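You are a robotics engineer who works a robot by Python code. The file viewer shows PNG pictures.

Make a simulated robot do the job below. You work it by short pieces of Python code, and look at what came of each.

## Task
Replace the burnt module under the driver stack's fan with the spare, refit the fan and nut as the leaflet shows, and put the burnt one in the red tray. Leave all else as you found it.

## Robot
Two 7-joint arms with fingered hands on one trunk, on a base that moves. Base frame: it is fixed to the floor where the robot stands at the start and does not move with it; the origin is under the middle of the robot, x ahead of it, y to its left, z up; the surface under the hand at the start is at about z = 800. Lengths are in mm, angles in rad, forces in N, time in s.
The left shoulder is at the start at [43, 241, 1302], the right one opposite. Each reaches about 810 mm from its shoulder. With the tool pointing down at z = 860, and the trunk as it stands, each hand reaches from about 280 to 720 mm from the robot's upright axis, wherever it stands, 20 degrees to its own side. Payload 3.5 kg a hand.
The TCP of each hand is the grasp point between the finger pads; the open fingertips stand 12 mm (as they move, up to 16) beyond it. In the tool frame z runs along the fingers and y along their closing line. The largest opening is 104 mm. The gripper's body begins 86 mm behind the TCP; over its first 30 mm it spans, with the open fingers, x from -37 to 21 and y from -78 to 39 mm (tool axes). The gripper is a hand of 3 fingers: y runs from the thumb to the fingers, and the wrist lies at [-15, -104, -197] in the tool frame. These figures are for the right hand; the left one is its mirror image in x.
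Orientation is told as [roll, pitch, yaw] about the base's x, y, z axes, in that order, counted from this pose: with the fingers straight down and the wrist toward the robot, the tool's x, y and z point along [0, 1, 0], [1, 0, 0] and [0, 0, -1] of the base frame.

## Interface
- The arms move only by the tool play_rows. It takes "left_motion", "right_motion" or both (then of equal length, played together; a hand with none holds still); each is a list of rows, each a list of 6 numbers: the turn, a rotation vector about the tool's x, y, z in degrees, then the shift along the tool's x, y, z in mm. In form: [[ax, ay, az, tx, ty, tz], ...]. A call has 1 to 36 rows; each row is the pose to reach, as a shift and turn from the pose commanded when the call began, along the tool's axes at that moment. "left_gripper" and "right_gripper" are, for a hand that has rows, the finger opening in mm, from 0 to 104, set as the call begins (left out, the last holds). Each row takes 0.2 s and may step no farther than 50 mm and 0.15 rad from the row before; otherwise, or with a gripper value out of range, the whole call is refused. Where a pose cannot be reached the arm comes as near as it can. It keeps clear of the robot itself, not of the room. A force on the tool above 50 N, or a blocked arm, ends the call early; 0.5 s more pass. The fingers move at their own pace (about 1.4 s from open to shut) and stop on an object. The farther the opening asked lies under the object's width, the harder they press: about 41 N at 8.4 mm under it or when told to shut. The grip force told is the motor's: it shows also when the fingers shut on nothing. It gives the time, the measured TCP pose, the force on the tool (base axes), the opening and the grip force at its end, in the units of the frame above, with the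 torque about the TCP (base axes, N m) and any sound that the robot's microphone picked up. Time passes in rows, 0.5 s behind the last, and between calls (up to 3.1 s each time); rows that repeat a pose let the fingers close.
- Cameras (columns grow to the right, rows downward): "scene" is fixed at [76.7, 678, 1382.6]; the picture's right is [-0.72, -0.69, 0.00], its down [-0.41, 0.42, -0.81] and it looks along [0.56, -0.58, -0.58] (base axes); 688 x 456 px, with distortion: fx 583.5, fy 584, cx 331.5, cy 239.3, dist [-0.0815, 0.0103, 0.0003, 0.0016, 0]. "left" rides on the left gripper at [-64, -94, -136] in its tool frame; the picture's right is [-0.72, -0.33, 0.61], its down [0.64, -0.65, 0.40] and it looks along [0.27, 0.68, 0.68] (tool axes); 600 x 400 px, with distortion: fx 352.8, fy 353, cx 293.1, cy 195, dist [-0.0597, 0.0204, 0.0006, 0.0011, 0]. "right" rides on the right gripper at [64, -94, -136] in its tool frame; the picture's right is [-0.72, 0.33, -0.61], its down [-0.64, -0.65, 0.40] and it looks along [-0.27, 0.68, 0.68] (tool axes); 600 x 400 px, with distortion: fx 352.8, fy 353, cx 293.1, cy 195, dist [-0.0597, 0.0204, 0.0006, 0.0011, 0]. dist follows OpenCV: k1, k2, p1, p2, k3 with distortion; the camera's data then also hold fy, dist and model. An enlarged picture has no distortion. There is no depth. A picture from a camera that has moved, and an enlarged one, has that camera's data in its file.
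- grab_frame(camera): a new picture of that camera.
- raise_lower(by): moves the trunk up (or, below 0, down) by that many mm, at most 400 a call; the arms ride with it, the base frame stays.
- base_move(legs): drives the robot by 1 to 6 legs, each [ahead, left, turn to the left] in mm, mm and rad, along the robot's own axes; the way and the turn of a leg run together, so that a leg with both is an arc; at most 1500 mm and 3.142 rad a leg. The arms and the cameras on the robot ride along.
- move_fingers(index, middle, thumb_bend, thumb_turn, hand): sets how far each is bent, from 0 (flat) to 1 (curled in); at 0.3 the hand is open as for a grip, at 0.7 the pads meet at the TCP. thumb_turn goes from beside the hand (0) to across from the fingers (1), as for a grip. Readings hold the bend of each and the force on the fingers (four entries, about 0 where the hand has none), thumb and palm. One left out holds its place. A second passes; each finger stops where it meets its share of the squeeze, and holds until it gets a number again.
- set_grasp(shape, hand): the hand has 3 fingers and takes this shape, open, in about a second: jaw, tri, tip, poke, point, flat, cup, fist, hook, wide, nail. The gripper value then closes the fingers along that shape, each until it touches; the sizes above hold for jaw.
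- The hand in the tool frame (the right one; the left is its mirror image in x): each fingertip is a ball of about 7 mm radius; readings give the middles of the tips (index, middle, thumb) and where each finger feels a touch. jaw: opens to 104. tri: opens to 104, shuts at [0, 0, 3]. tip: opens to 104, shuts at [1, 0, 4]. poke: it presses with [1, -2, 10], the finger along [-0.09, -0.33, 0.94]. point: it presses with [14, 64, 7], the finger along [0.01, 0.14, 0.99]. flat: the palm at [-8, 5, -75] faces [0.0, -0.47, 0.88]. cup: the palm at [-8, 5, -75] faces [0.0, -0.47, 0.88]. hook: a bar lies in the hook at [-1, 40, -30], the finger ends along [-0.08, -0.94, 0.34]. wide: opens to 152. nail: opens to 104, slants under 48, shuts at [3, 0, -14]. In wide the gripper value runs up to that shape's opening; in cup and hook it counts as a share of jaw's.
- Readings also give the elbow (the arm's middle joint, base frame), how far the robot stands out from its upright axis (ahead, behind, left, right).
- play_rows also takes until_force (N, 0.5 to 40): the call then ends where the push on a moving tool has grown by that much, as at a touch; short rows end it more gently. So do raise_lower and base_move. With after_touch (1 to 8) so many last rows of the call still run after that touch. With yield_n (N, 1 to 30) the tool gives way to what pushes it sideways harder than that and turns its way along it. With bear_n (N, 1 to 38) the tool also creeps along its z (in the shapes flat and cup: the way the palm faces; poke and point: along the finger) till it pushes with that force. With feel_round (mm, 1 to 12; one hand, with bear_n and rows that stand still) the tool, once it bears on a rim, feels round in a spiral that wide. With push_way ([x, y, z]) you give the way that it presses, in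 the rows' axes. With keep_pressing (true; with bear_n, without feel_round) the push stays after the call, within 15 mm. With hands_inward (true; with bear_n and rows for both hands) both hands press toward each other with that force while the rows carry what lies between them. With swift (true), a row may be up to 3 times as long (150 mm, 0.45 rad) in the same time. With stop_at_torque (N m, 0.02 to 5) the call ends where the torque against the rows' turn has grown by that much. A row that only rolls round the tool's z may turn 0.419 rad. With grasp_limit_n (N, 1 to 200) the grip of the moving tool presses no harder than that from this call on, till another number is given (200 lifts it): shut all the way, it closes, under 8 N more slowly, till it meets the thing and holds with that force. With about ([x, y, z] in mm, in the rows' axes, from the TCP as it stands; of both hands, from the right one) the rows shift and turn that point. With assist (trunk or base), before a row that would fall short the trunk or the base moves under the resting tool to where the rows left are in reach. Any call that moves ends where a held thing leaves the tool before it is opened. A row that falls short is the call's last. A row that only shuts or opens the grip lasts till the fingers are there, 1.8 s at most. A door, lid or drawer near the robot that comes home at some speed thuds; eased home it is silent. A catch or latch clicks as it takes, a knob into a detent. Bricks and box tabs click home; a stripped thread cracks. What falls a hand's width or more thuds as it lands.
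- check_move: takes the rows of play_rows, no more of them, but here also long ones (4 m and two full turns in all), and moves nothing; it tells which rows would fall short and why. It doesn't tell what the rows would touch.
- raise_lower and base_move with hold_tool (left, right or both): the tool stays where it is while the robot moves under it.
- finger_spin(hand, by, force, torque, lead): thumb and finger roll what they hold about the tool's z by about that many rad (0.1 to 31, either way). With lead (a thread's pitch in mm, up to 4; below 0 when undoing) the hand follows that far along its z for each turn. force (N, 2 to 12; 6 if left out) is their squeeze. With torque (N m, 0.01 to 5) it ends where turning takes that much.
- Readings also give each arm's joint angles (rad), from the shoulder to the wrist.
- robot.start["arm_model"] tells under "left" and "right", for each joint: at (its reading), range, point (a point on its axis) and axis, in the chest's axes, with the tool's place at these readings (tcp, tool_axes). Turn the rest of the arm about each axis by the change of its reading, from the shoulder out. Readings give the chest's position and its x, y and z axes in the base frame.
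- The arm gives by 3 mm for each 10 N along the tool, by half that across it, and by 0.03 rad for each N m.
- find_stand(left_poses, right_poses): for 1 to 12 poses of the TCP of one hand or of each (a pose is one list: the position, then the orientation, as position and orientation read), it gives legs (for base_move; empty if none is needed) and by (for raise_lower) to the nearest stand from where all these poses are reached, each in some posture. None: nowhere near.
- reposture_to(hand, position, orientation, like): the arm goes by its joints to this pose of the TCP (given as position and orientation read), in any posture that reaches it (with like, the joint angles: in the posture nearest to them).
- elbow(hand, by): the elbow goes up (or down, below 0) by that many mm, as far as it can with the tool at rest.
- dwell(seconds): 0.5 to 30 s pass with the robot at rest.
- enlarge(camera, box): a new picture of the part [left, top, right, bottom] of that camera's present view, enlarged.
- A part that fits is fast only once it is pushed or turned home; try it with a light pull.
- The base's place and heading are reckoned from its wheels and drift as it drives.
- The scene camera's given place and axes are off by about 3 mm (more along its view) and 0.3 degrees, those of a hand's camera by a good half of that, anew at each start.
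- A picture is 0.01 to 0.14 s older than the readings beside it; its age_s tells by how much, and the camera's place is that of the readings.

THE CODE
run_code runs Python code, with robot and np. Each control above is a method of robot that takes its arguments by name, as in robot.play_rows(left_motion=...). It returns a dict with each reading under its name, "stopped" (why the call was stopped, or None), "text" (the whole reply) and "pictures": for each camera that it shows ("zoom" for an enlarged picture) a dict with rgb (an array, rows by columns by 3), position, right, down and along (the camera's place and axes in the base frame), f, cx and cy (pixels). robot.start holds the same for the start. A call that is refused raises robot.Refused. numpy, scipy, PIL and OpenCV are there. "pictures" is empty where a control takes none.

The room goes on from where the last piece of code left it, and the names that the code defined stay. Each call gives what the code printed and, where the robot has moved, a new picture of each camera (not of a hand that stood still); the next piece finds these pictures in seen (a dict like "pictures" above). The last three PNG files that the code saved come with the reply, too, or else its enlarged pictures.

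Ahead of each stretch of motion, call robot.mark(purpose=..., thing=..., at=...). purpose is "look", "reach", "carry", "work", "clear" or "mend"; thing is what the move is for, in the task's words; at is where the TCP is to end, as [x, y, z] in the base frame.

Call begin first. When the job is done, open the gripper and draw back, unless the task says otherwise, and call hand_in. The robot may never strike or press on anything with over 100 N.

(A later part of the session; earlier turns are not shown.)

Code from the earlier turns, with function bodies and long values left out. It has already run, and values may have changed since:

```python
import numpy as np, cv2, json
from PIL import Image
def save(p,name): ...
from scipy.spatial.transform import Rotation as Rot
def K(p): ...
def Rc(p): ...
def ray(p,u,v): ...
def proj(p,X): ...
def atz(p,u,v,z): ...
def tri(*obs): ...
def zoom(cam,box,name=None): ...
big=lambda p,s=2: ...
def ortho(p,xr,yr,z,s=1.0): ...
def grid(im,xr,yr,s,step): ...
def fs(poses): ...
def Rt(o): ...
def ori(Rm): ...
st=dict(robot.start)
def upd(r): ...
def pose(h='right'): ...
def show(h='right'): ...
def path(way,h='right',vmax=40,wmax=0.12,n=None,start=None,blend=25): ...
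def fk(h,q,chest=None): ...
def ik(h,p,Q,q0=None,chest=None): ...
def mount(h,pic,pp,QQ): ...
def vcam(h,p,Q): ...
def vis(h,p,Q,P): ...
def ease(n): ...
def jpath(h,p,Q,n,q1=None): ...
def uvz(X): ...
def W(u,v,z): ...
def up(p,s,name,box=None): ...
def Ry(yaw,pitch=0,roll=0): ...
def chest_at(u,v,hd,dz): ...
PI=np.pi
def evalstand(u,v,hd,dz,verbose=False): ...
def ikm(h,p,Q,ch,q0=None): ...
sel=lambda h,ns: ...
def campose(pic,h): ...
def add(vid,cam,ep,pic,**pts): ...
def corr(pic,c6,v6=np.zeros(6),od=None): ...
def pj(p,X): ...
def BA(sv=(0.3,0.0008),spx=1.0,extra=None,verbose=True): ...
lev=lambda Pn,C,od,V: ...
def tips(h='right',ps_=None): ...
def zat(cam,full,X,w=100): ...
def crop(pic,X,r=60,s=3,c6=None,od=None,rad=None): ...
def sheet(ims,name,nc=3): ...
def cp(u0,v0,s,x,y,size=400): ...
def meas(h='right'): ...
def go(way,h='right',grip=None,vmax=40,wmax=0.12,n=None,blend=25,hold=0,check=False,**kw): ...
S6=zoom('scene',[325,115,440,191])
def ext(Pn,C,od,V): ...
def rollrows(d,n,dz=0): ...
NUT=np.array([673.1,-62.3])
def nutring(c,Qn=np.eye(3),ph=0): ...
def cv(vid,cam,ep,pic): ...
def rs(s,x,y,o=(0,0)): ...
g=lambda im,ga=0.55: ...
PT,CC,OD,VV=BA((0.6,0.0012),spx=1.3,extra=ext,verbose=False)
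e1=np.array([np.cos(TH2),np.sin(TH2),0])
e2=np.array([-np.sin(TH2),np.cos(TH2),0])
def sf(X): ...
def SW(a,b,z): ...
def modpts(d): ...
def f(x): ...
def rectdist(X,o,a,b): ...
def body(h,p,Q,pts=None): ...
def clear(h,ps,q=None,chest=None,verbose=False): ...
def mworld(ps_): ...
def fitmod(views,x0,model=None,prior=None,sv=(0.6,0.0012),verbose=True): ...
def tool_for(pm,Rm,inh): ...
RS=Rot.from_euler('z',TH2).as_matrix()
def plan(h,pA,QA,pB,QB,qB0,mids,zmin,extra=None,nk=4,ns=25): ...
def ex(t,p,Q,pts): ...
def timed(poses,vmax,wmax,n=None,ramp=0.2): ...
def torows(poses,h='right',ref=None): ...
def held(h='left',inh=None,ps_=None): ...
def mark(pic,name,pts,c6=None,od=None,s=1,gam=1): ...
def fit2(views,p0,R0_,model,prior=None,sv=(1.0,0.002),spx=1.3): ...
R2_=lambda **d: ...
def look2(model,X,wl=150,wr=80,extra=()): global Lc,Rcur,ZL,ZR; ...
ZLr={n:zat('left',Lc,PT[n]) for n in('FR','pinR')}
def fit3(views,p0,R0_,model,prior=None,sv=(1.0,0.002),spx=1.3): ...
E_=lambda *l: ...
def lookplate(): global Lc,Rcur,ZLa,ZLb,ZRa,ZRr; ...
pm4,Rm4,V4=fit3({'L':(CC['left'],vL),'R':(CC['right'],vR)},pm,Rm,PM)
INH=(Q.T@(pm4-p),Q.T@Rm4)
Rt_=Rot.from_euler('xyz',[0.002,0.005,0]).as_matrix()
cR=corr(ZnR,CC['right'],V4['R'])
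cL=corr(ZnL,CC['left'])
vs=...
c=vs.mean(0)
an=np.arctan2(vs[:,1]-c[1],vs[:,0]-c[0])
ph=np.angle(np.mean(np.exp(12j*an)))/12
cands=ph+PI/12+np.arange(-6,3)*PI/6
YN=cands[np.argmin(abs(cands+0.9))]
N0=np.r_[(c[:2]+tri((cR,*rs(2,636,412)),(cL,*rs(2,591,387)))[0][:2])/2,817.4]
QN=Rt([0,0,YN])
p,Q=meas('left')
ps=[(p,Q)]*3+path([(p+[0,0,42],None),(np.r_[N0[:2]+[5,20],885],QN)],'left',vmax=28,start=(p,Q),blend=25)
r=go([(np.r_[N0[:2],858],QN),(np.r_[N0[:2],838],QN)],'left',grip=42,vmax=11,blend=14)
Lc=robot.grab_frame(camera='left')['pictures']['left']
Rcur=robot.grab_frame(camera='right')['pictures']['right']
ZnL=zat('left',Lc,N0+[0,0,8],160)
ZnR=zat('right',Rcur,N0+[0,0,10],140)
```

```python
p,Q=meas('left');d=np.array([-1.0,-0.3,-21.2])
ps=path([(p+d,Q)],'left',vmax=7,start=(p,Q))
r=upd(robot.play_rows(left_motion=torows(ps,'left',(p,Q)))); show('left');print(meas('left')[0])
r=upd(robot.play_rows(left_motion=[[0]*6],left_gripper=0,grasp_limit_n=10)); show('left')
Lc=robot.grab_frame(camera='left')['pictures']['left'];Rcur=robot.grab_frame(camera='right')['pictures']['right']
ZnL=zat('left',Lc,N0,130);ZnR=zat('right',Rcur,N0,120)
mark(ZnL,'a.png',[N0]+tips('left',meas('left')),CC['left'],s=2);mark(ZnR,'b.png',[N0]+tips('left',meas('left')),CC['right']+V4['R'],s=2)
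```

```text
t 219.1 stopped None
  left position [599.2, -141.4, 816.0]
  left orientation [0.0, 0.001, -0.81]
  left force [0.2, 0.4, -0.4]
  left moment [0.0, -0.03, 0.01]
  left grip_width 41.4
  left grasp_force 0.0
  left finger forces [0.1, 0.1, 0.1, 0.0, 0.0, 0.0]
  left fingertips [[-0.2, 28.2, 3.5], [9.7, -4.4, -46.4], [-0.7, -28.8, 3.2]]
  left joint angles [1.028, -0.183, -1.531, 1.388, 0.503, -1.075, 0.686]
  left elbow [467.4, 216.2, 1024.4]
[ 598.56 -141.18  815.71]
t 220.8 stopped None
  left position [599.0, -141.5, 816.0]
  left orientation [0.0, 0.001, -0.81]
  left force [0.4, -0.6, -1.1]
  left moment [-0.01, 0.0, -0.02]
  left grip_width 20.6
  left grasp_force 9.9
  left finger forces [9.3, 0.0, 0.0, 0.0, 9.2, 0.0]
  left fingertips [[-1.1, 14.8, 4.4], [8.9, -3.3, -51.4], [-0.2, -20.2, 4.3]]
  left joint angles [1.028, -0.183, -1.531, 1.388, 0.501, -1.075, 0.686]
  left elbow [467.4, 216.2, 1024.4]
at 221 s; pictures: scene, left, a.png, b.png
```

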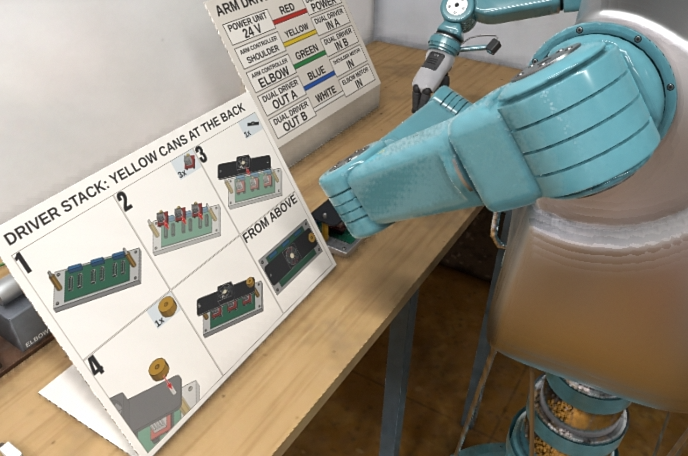

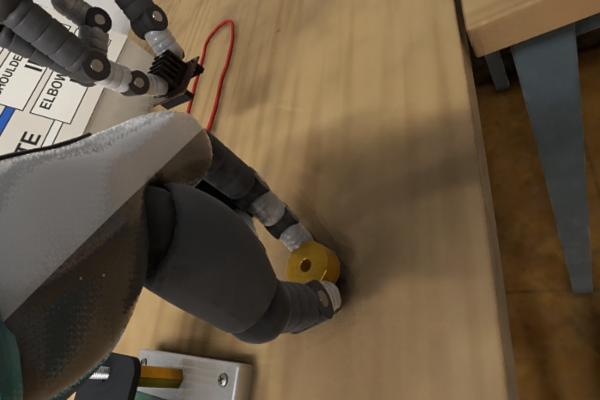

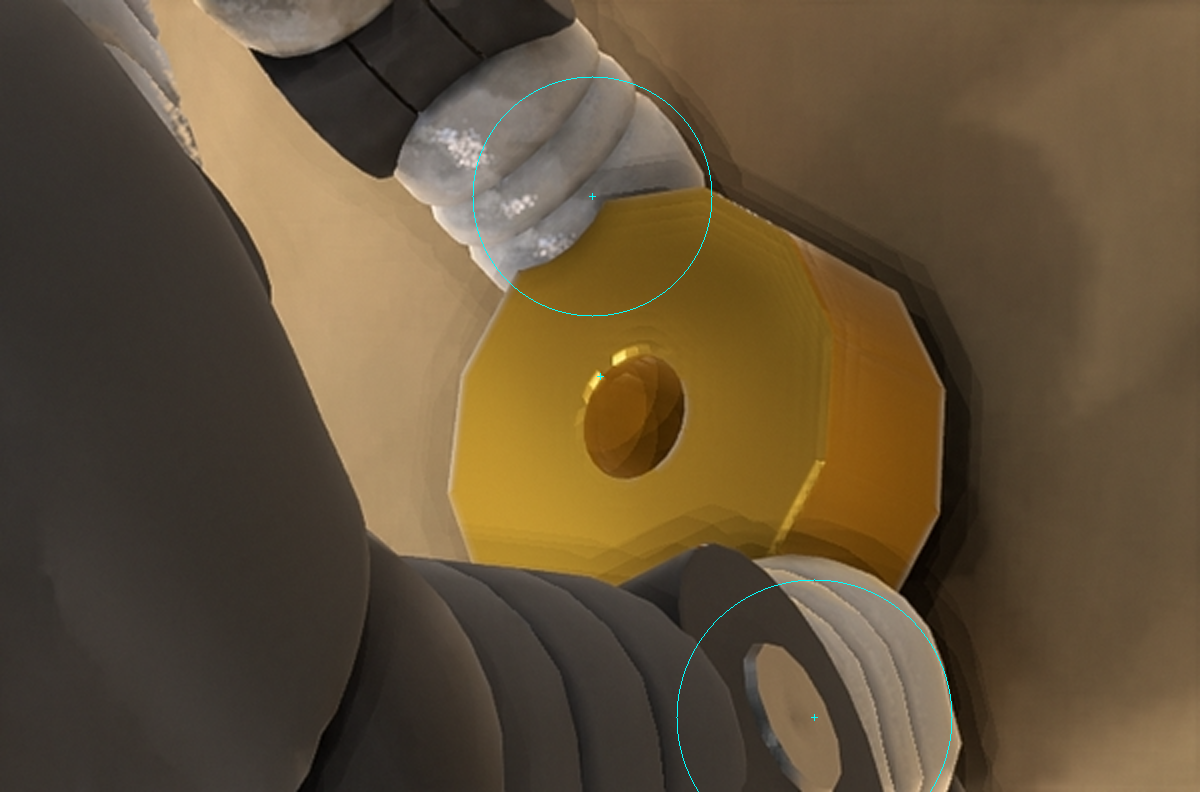

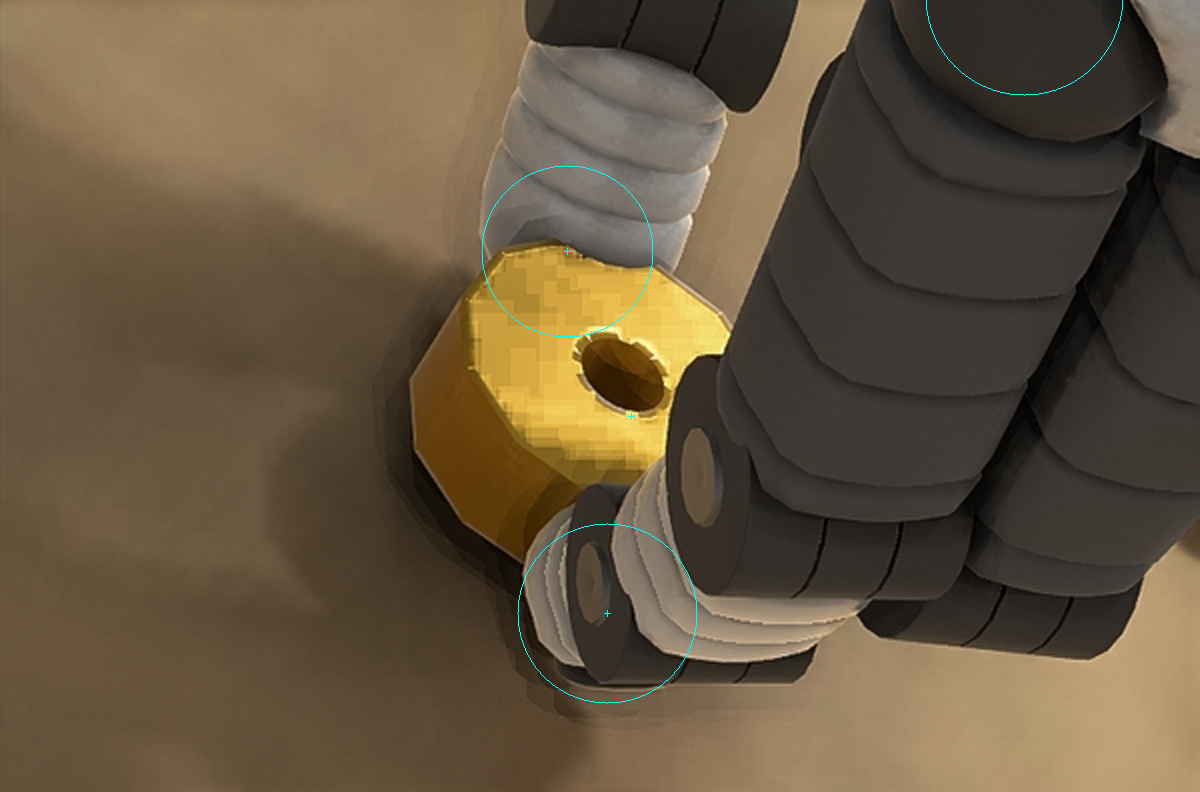

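```python
cR=corr(ZnR,CC['right'],V4['R']);cL=corr(ZnL,CC['left'])
X,e=tri((cR,*rs(2,622,373)),(cL,*rs(2,635,417)));p,Q=meas('left');print(X,e,Q.T@(X-p))
INH=(Q.T@(np.r_[X[:2],817.4]-p),Q.T@Rot.from_euler('z',ph).as_matrix())
NUT=PT['pinR'][:2]*0.5+PT['nut'][:2]*0.5;print('stud',NUT)
Qa=Rt([0,0,0.22]);pa=np.r_[NUT,893]-Qa@INH[0]
ps=path([(p+[0,0,40],None),(np.r_[p[:2]*0.6+pa[:2]*0.4,903],Rt([0,0,-0.3])),(pa+[0,0,10],Qa),(pa,Qa)],'left',vmax=22,wmax=0.12,start=(p,Q),blend=25)
print([sf(a).round().tolist() for a,b in ps]);rows=torows(ps,'left',(p,Q));c=robot.check_move(left_motion=rows);print(c['text'])
if 'every row' in c['text']:
    robot.mark(purpose='carry',thing='nut',at=list(pa-[0,0,15]))
    r=upd(robot.play_rows(left_motion=rows)); show('left')
NM={'c':np.zeros(3)}
for k in range(12):
    NM[f't{k}']=np.array([12.85*np.cos(k*PI/6),12.85*np.sin(k*PI/6),-0.2]);NM[f'b{k}']=NM[f't{k}']+[0,0,-11.6]
def marklab(pic,name,pts,c6,s=2,gam=0.7):
    q=corr(pic,c6);im=cv2.resize(g(pic['rgb'],gam),None,fx=s,fy=s,interpolation=cv2.INTER_CUBIC)
    for n,X in pts.items():
        u,v=((pj(q,X)+0.5)*s-0.5).round().astype(int);cv2.drawMarker(im,(int(u),int(v)),(0,255,255),cv2.MARKER_CROSS,7,1);cv2.putText(im,n,(int(u)+5,int(v)-5),0,0.45,(0,0,255),1)
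    Image.fromarray(im).save(name)
def looknut():
    global Lc,Rcur,ZnL,ZnR,ZLr
    Lc=robot.grab_frame(camera='left')['pictures']['left'];Rcur=robot.grab_frame(camera='right')['pictures']['right']
    pm,Rm=held('left');pts={k:pm+Rm@v for k,v in NM.items()};pts['stud']=PT['pinR'];pts['hole']=np.r_[NUT,857]
    ZnL=zat('left',Lc,pm-[0,0,10],150);ZnR=zat('right',Rcur,pm-[0,0,12],100)
    marklab(ZnL,'a.png',pts,CC['left']);marklab(ZnR,'b.png',pts,CC['right']+V4['R'])
    ZLr={('left','FR'):zat('left',Lc,PT['FR']),('right','FR'):zat('right',Rcur,PT['FR']),('right','BR'):zat('right',Rcur,PT['BR']),('right','FL'):zat('right',Rcur,PT['FL'])}
    sheet([crop(z,PT[n],100,2,CC[h]) for (h,n),z in ZLr.items()],'c.png',2)
    print('by readings',sf(pm),Rot.from_matrix(RS.T@Rm).as_euler('xyz').round(4).tolist());return pm,Rm
pm,Rm=looknut()
```

```text
[ 595.58 -139.18  817.78] [0.31 0.31] [-0.55 -3.46 -2.07]
stud [673.4  -62.11]
[[-89.0, -156.0, 819.0], [-89.0, -156.0, 828.0], [-88.0, -155.0, 844.0], [-83.0, -151.0, 863.0], [-74.0, -145.0, 875.0], [-65.0, -139.0, 886.0], [-57.0, -133.0, 896.0], [-46.0, -126.0, 902.0], [-34.0, -117.0, 902.0], [-21.0, -108.0, 902.0], [-9.0, -100.0, 902.0], [0.0, -94.0, 900.0], [3.0, -91.0, 894.0], [3.0, -91.0, 891.0]]
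every row is in reach
left fingertips at the last pose, as now bent (base frame): [[692.0, -59.0, 888.0], [671.0, -54.0, 944.0], [657.0, -66.0, 889.0]]
t 224.1 stopped None
  left position [676.3, -60.6, 891.9]
  left orientation [0.002, 0.001, 0.219]
  left force [0.2, 0.7, 0.0]
  left moment [0.03, 0.0, 0.01]
  left grip_width 19.0
  left grasp_force 10.4
  left finger forces [9.7, 0.0, 0.1, 0.0, 9.7, 0.0]
  left fingertips [[-1.1, 14.8, 4.4], [8.8, -2.1, -58.9], [0.4, -18.7, 2.4]]
  left joint angles [1.286, -0.246, -1.525, 1.337, 0.501, -1.649, 1.597]
  left elbow [503.7, 203.1, 1086.0]
by readings [ -0.28 -91.55 893.13] [0.0015, -0.0007, 0.8134]
at 224 s; pictures: scene, left, a.png, b.png, c.png
```

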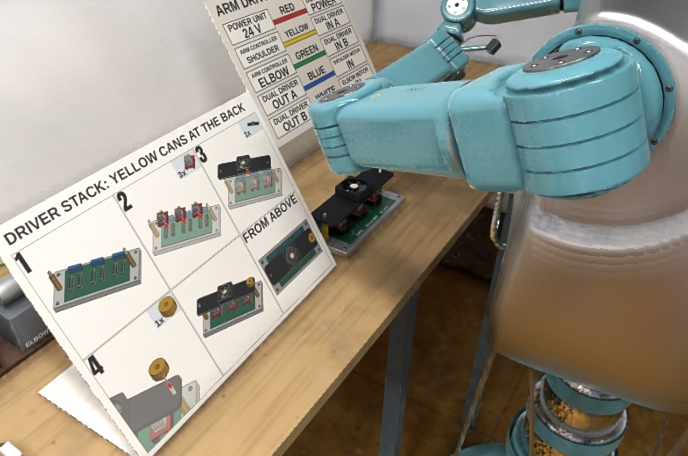

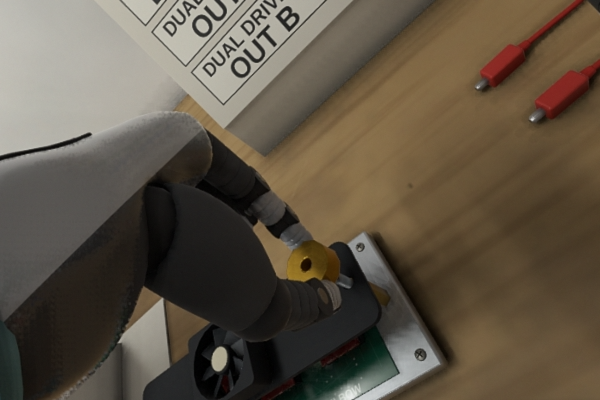

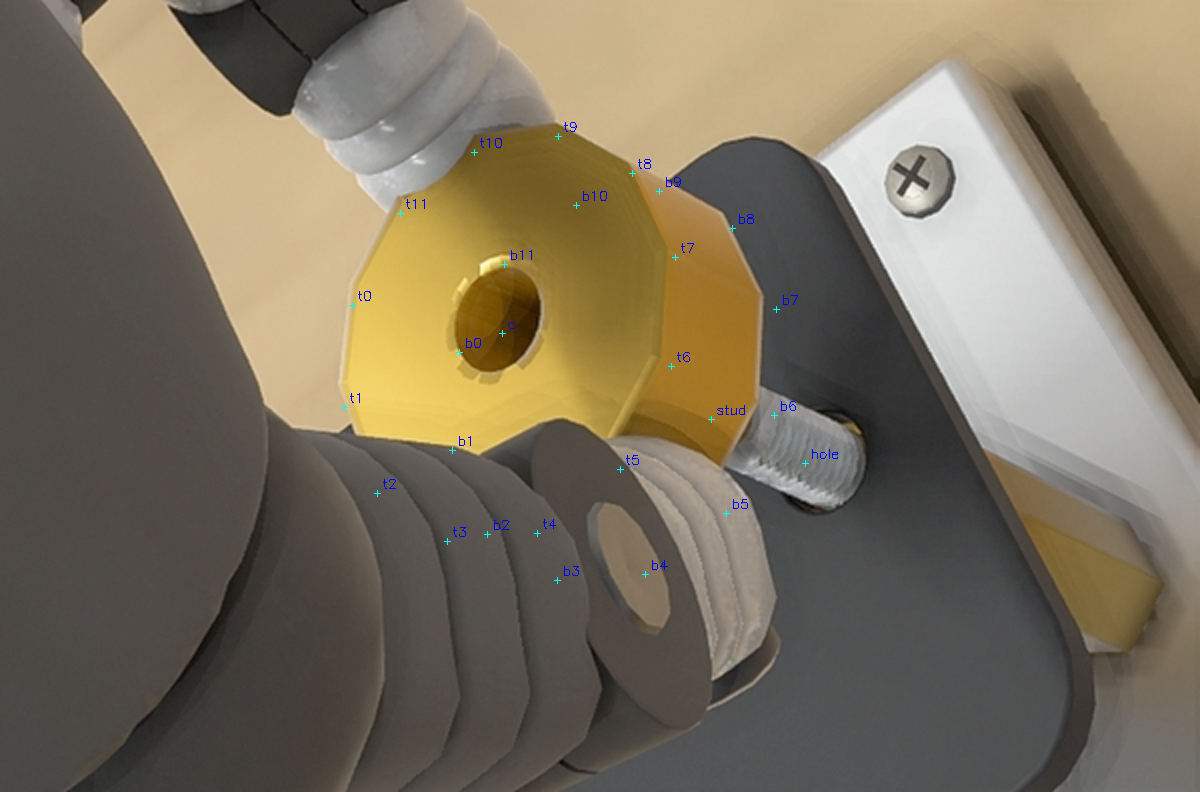

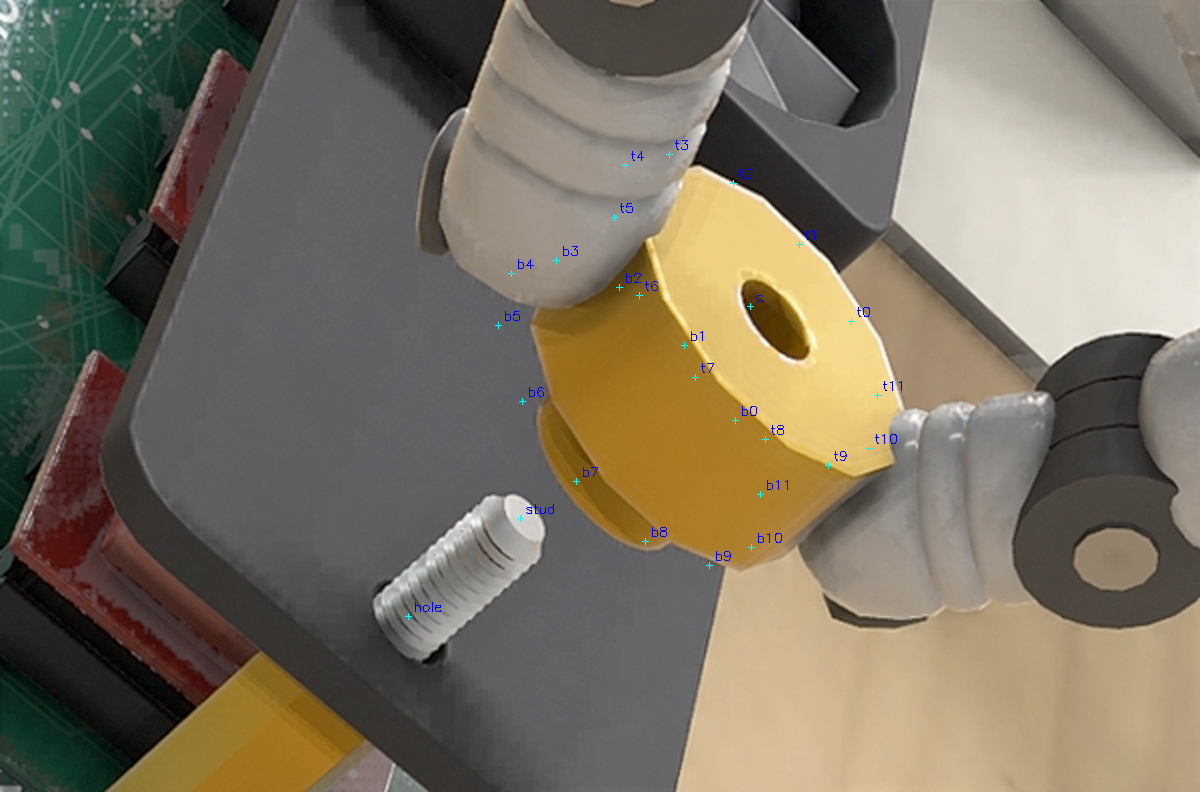

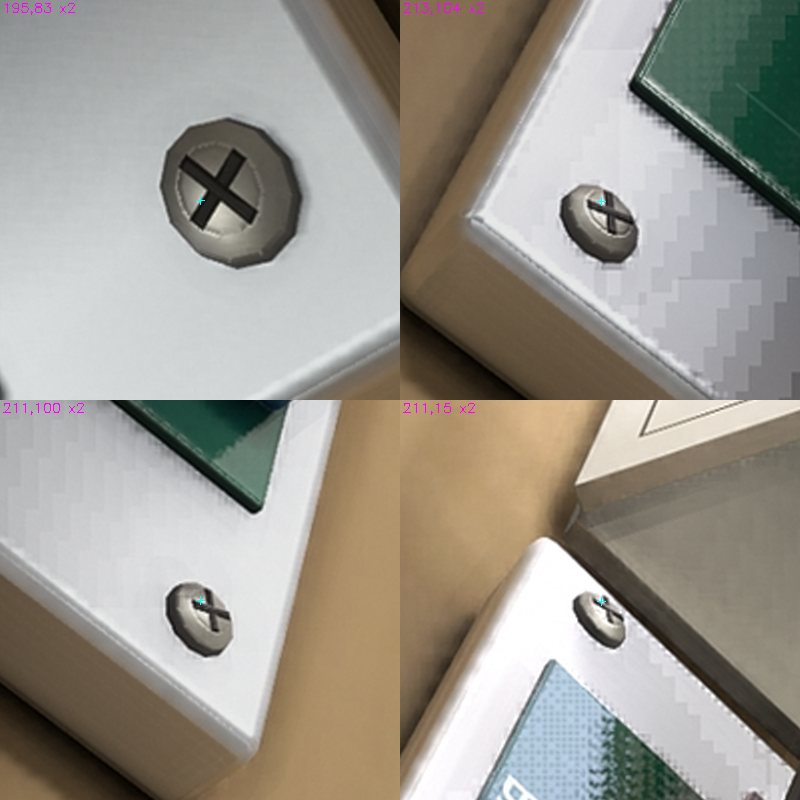

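```python
vL=[(ZnL,R2_(c=(498,319),t0=(349,290),t1=(341,386),t11=(400,198),t9=(556,123),t8=(630,160),t7=(667,247),t6=(660,356),b8=(725,215),b7=(763,296),b6=(758,400)),True),
    (ZnL,R2_(BR=(911,176)),False),(ZLr[('left','FR')],dict(FR=cp(195,83,2,218,190)),False)]
vRl=[(ZLr[('right','FR')],dict(FR=cp(213,100,2,611,212)),False),(ZLr[('right','BR')],dict(BR=cp(211,100,2,211,610)),False),(ZLr[('right','FL')],dict(FL=cp(211,15,2,609,610)),False)]
vR=[(ZnR,R2_(c=(775,319),t3=(698,167),t2=(760,198),t1=(824,258),t0=(877,337),t10=(893,462),t9=(853,476),t8=(790,447),t7=(722,385),t6=(667,303),b5=(532,325),b6=(551,403),b9=(741,570)),True),(ZnR,R2_(pinR=(524,517)),False)]+vRl
pm5,Rm5,V5=fit3({'L':(CC['left'],vL),'R':(CC['right'],vR)},pm,Rm,NM)
print('axis',RS.T@Rm5[:,2],'bottom',sf(pm5-17*Rm5[:,2]),'stud',sf(PT['pinR']))
p,Q=meas('left');print('in hand',Q.T@(pm5-p),'hand by picture',campose(Lc,'left')[0]+Rc(Lc).T@V5['L'][:3],p)
```

```text
stack frame [  1.87 -90.25 893.06] rpy [0.0003, 0.008, 0.7915] sd [0.16 0.3  0.26] [0.0062, 0.0065, 0.005] cost 41.0 n 54
{'L': ([-1.39, -0.3, -1.1], [-0.4, 0.8, 0.8]), 'R': ([-1.05, -0.05, 0.19], [1.6, 0.5, -0.8])}
axis [0.01 0.01 1.  ] bottom [  1.77 -90.35 876.07] stud [  0.01 -91.93 869.37]
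in hand [ 0.69 -1.28 -1.61] hand by picture [676.25 -59.82 892.72] [676.38 -60.45 891.45]
at 224 s; pictures: none, as the robot has not moved
```

```python
p,Q=meas('left');INH=(Q.T@(pm5-p),Q.T@Rm5)
d=np.r_[NUT,871.2]-(pm5-17*Rm5[:,2])
ps=[(p+np.r_[d[:2]*a,d[2]*b],Q) for a,b in((0.5,0.2),(0.9,0.55),(1,0.85),(1,1))]
r=upd(robot.play_rows(left_motion=torows(ps,'left',(p,Q)))); show('left')
pm,Rm=looknut()
```

```text
t 225.2 stopped None
  left position [674.8, -63.4, 887.7]
  left orientation [0.002, 0.001, 0.219]
  left force [-0.7, -0.4, -0.8]
  left moment [0.04, -0.01, -0.01]
  left grip_width 19.7
  left grasp_force 10.8
  left finger forces [9.5, 0.0, 0.0, 0.1, 9.6, 0.2]
  left fingertips [[0.5, 14.2, 3.4], [8.8, -2.1, -58.9], [-0.1, -19.8, 3.3]]
  left joint angles [1.278, -0.257, -1.532, 1.323, 0.492, -1.642, 1.6]
  left elbow [501.0, 195.7, 1085.4]
by readings [ -0.53 -93.29 888.43] [0.0009, 0.0083, 0.7921]
at 225 s; pictures: scene, left, a.png, b.png, c.png
```

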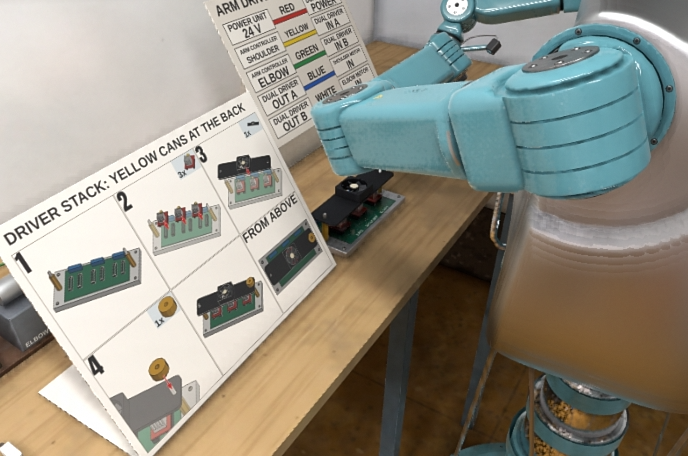

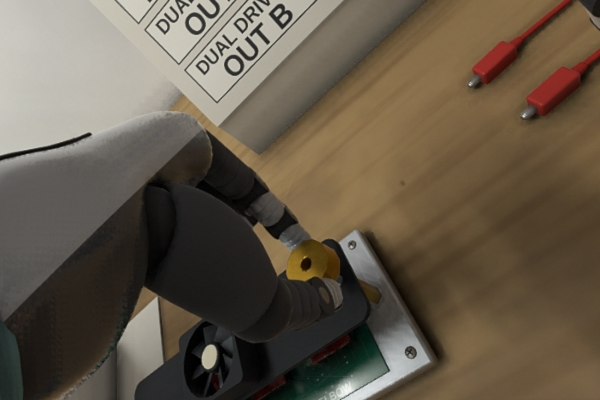

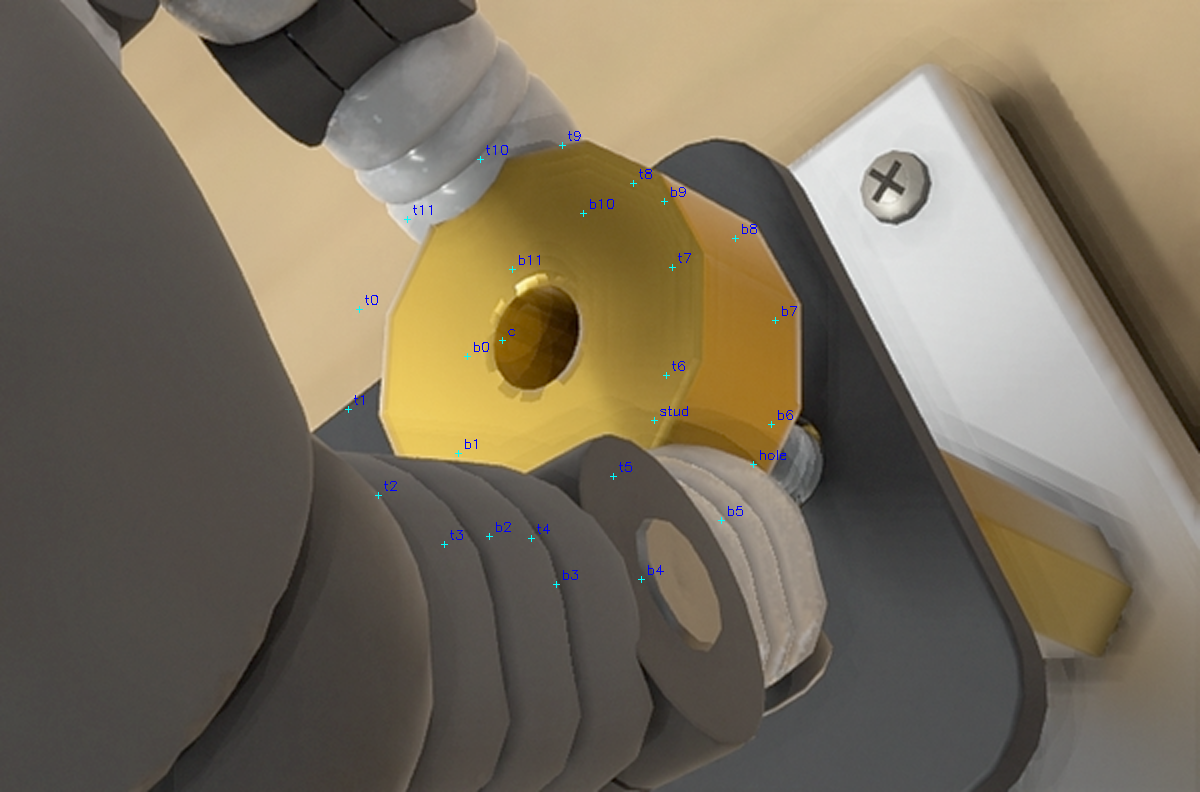

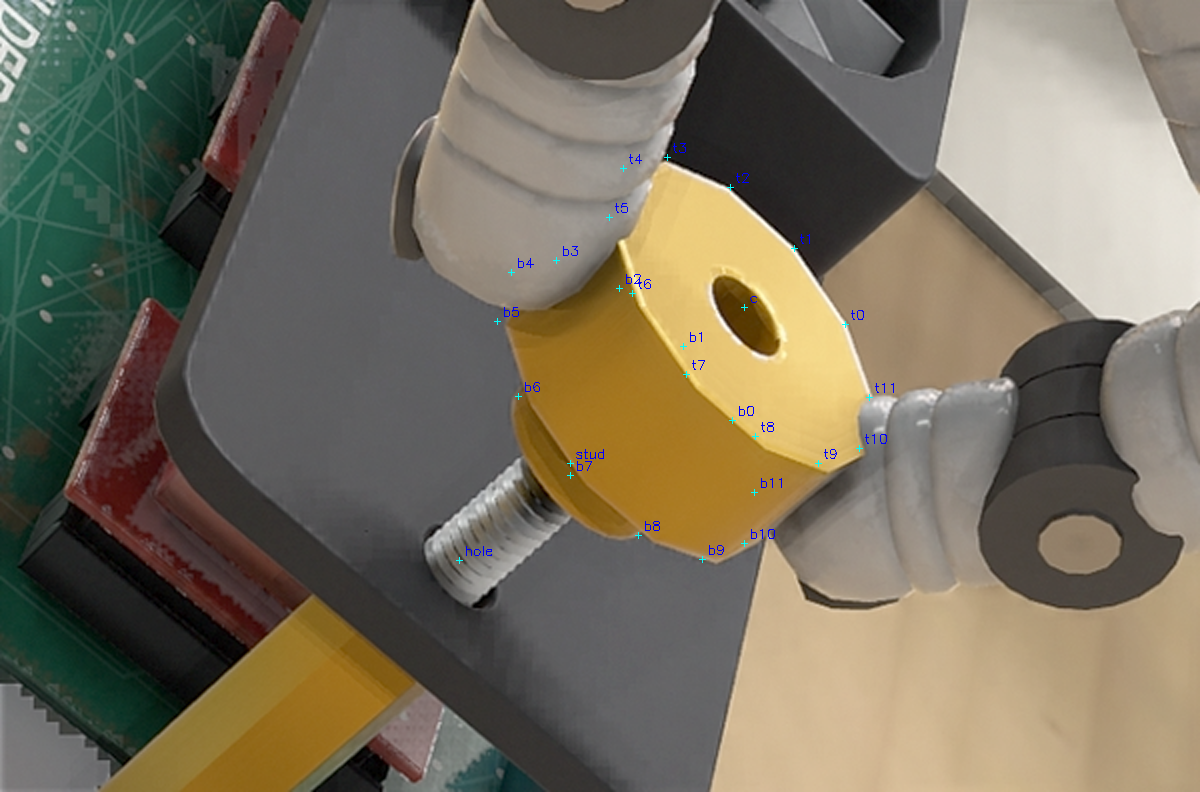

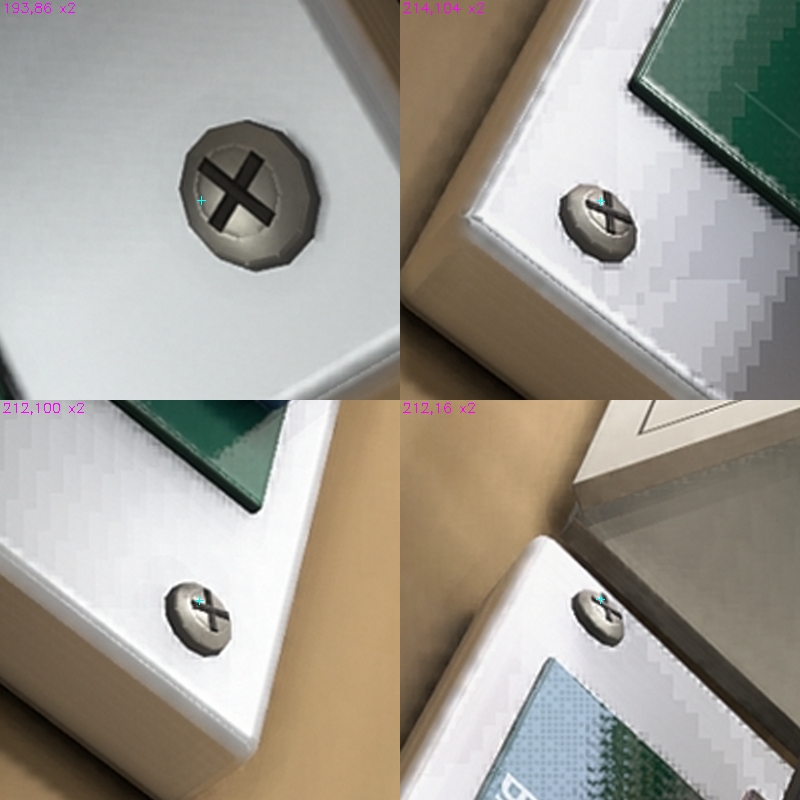

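```python
vL=[(ZnL,R2_(c=(537,337),t0=(385,315),t1=(380,412),t11=(432,226),t9=(586,139),t8=(662,173),t7=(702,258),t6=(699,367),b8=(757,224),b7=(800,305),b6=(799,409)),True),
    (ZnL,R2_(BR=(887,183)),False),(ZLr[('left','FR')],dict(FR=cp(193,86,2,237,191)),False)]
vRl=[(ZLr[('right','FR')],dict(FR=cp(214,100,2,609,212)),False),(ZLr[('right','BR')],dict(BR=cp(212,100,2,209,610)),False),(ZLr[('right','FL')],dict(FL=cp(212,16,2,607,608)),False)]
vR=[(ZnR,R2_(c=(746,314),t3=(667,163),t2=(728,188),t1=(793,247),t0=(847,325),t10=(864,453),t9=(827,471),t8=(765,445),t7=(697,385),t6=(640,304),b5=(504,327),b6=(526,403),b9=(718,563)),True)]+vRl
pm6,Rm6,V6=fit3({'L':(CC['left'],vL),'R':(CC['right'],vR)},pm,Rm,NM)
print('axis',(RS.T@Rm6[:,2]).round(3).tolist(),'bottom',sf(pm6-17*Rm6[:,2]),'stud',sf(np.r_[NUT,869.4]))
p,Q=meas('left');hp=campose(Lc,'left')[0]+Rc(Lc).T@V6['L'][:3];print('in hand',Q.T@(pm6-p),Q.T@(pm6-hp),hp,p)
```

```text
stack frame [ -0.2  -93.46 888.29] rpy [-0.0042, 0.0087, 0.8312] sd [0.18 0.3  0.3 ] [0.0063, 0.0067, 0.0051] cost 42.7 n 52
{'L': ([-1.84, -0.26, -0.83], [-0.1, 0.2, 2.1]), 'R': ([-0.9, -0.13, 0.41], [1.6, 0.5, -1.1])}
axis [0.003, 0.009, 1.0] bottom [ -0.25 -93.61 871.29] stud [ -0.07 -91.97 869.4 ]
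in hand [ 0.51 -0.96 -1.48] [ 0.01 -0.86 -0.56] [674.4  -63.41 887.73] [674.6  -63.88 886.81]
at 225 s; pictures: none, as the robot has not moved
```

```python
p,Q=meas('left');INH=(Q.T@(pm6-p),Q.T@Rm6)
d=0.15*e1+1.3*e2
ps=[(p+d*a+[0,0,-z],Q) for a,z in((0.7,0.1),(1,0.5),(1,1.3),(1,2.5),(1,4),(1,5.5),(1,7),(1,8.5),(1,10),(1,11),(1,12),(1,13),(1,14))]
r=upd(robot.play_rows(left_motion=torows(ps,'left',(p,Q)),until_force=2.5)); show('left'); print(r['text'][-60:])
pm,Rm=looknut()
```

```text
t 228.2 stopped stopped in row 13 (left hand): the force on the tool changed by as much as was asked; the commanded pose now lies on the row's line, as far along as the tool got
  left position [674.9, -62.4, 875.8]
  left orientation [0.003, 0.001, 0.219]
  left force [0.4, 0.4, 0.6]
  left moment [0.01, -0.07, -0.01]
  left grip_width 19.4
  left grasp_force 10.1
  left finger forces [9.9, 0.1, 0.0, 0.1, 9.6, 0.0]
  left fingertips [[0.5, 14.2, 3.4], [8.8, -2.1, -58.9], [0.5, -19.3, 2.5]]
  left joint angles [1.258, -0.255, -1.545, 1.309, 0.476, -1.623, 1.604]
  left elbow [497.5, 197.5, 1078.9]
ose now lies on the row's line, as far along as the tool got
by readings [  0.8  -92.36 876.78] [-0.0042, 0.0077, 0.8301]
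at 228 s; pictures: scene, left, a.png, b.png, c.png
```

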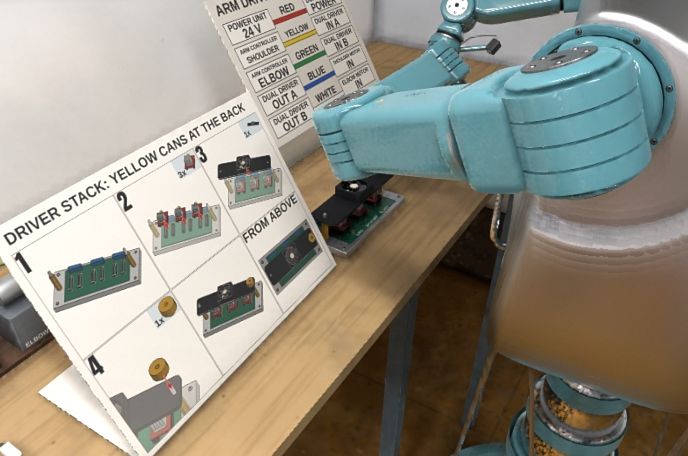

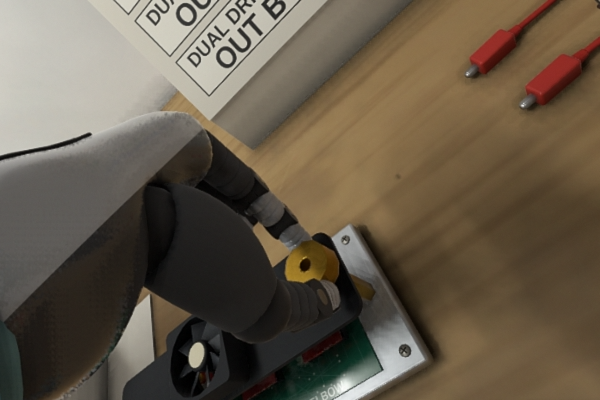

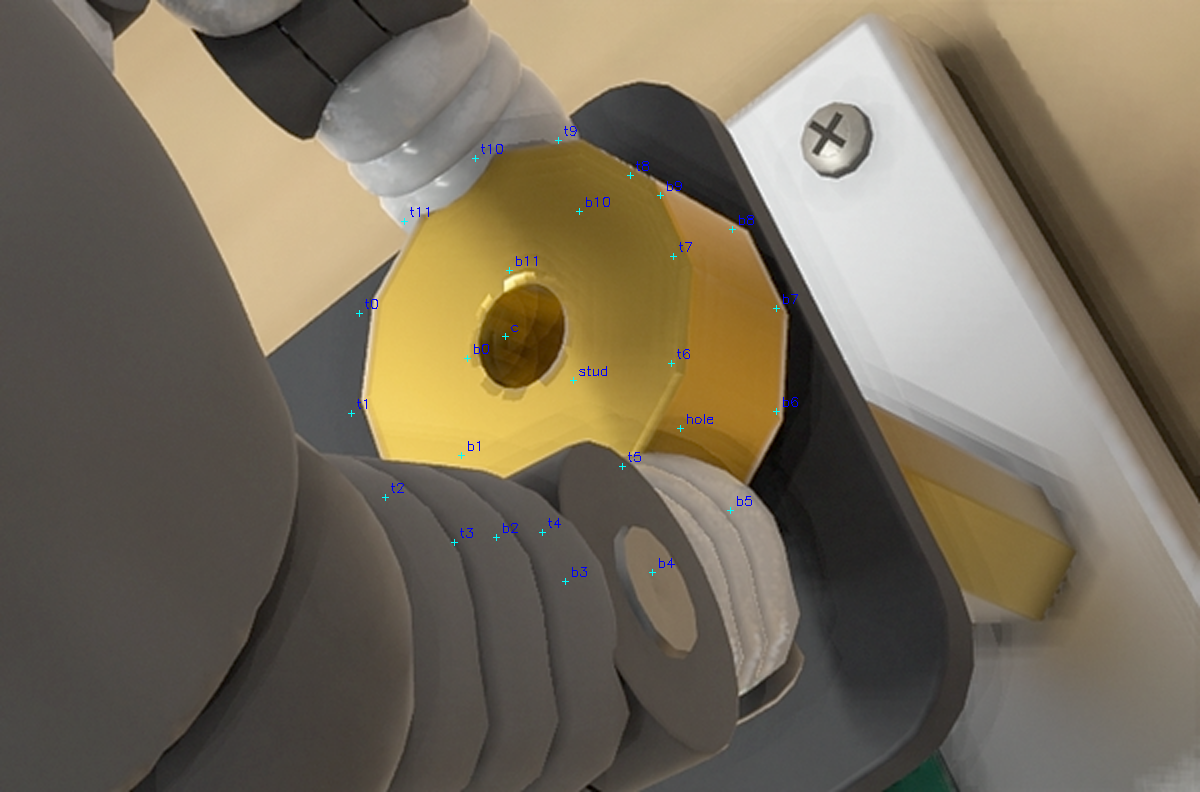

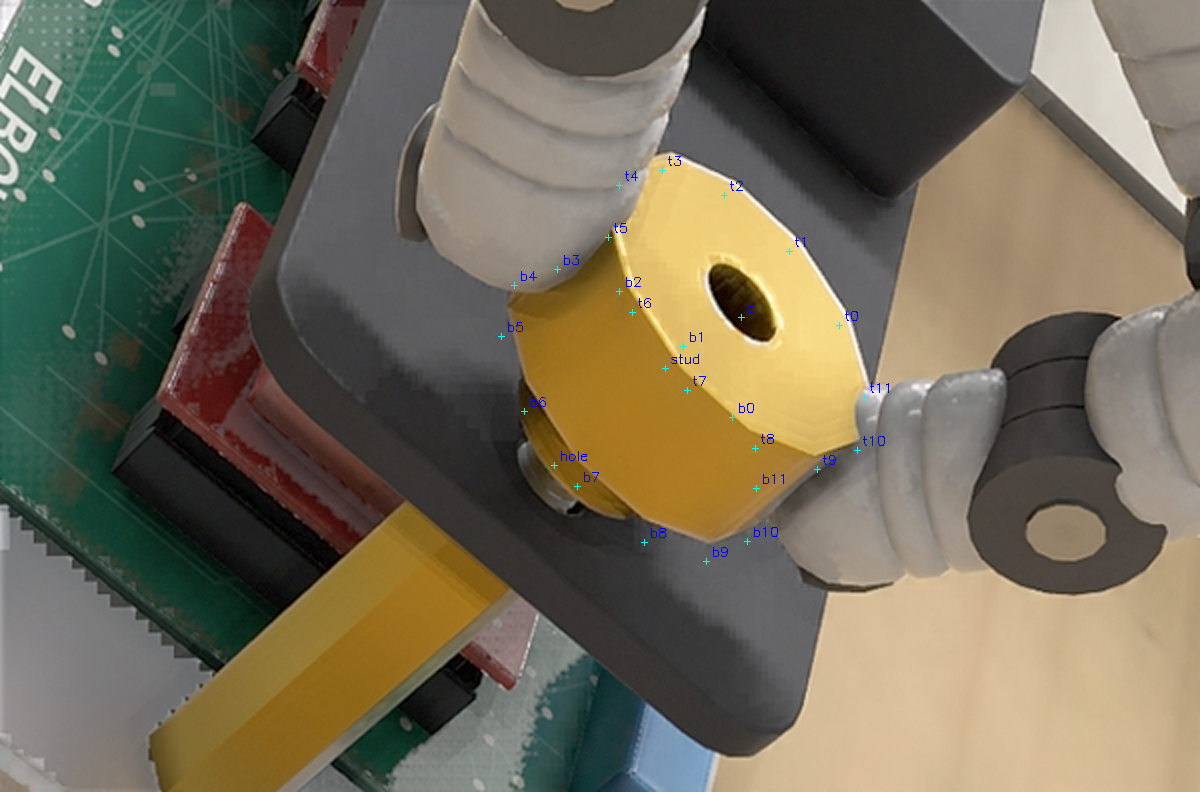

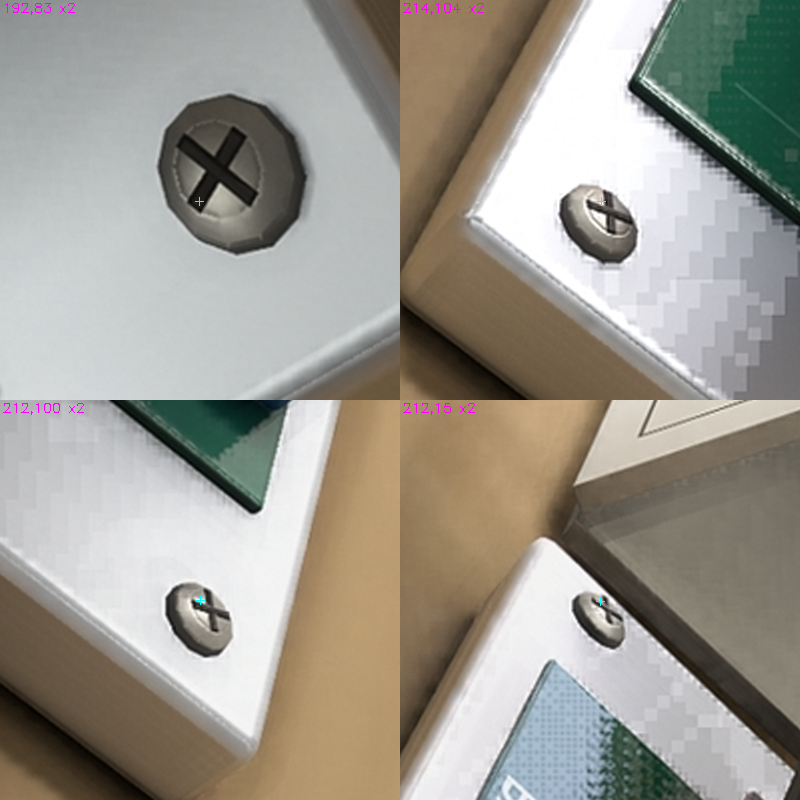

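```python
AB=[0.3,-1.7,0.0]
def stroke(th,n,dz,tq=0.12,pre=0):
    rows=[[0,0,float(np.degrees(th*s)),0,0,float(dz*s+pre)] for s in ease(n)]
    return upd(robot.play_rows(left_motion=rows,about=AB,stop_at_torque=tq))
def brief(t=''):
    print(t,'t',st['clock'],st['stopped'],'pos',st['left_position'],'ori',st['left_orientation'],'F',st['left_force'],'M',st['left_moment'],'w',st['left_grip_width'],st['left_grasp_force'])
robot.mark(purpose='work',thing='nut',at=[674.9,-62.4,872])
try:
    r=stroke(2.05,10,0.33,pre=0.8); brief(); print(r['text'][-60:])
except robot.Refused as e: print('refused',e)
def nutview(name='b.png'):
    global Rcur,ZnR
    Rcur=robot.grab_frame(camera='right')['pictures']['right'];ZnR=zoom('right',[280,45,380,112])
    marklab(ZnR,name,{str(z):np.r_[NUT,z] for z in(857,874,876,878)},CC['right']+V6['R'])
nutview()
```

```text
t 230.8 None pos [673.4, -64.6, 877.0] ori [0.004, -0.006, -1.832] F [2.5, 1.8, -0.7] M [0.02, -0.02, 0.02] w 19.7 10.2
1285], [-0.1443, 0.9895, -0.0001], [0.1271, 0.0186, 0.9917]]
at 231 s; pictures: scene, left, b.png
```

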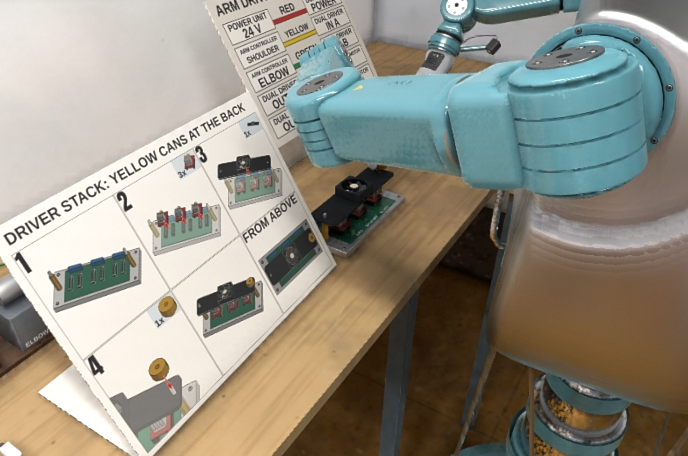

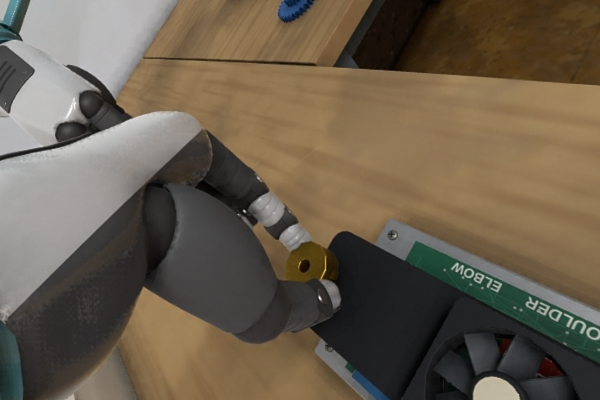

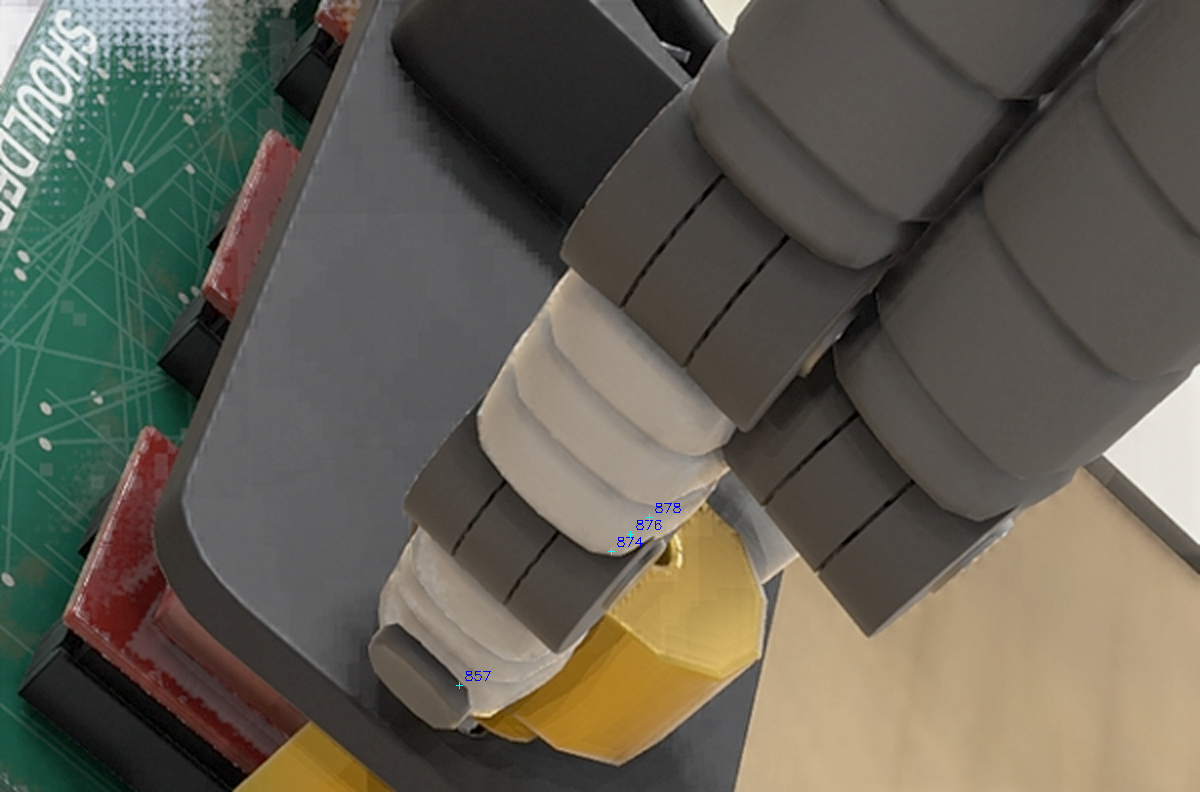

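```python
S17=zoom('scene',[325,115,440,191])
sheet([crop(S_,PT['nut']-[0,0,5],50,5,CC['scene'],OD) for S_ in (S6,S17)],'a.png',2)
Lc=robot.grab_frame(camera='left')['pictures']['left'];pm,Rm=held('left');pts={k:pm+Rm@v for k,v in NM.items()}
ZnL=zat('left',Lc,pm-[0,0,10],150);marklab(ZnL,'b.png',pts,CC['left'])
Zl={n:zat('left',Lc,PT[n]) for n in('FR','BR','hub')};sheet([crop(Zl[n],PT[n],100,2,CC['left']) for n in Zl],'c.png')
print(meas('left')[0],fk('left',st['left_joint angles'])[0],st['left_joint angles'],st['left_fingertips'])
```

```text
[673.83 -64.76 876.12] [673.84 -63.61 876.03] [1.346, -0.171, -1.419, 0.846, 1.747, -1.155, -1.119] [[0.5, 14.2, 3.4], [8.8, -2.1, -58.9], [0.5, -19.3, 2.5]]
at 231 s; pictures: a.png, b.png, c.png
```

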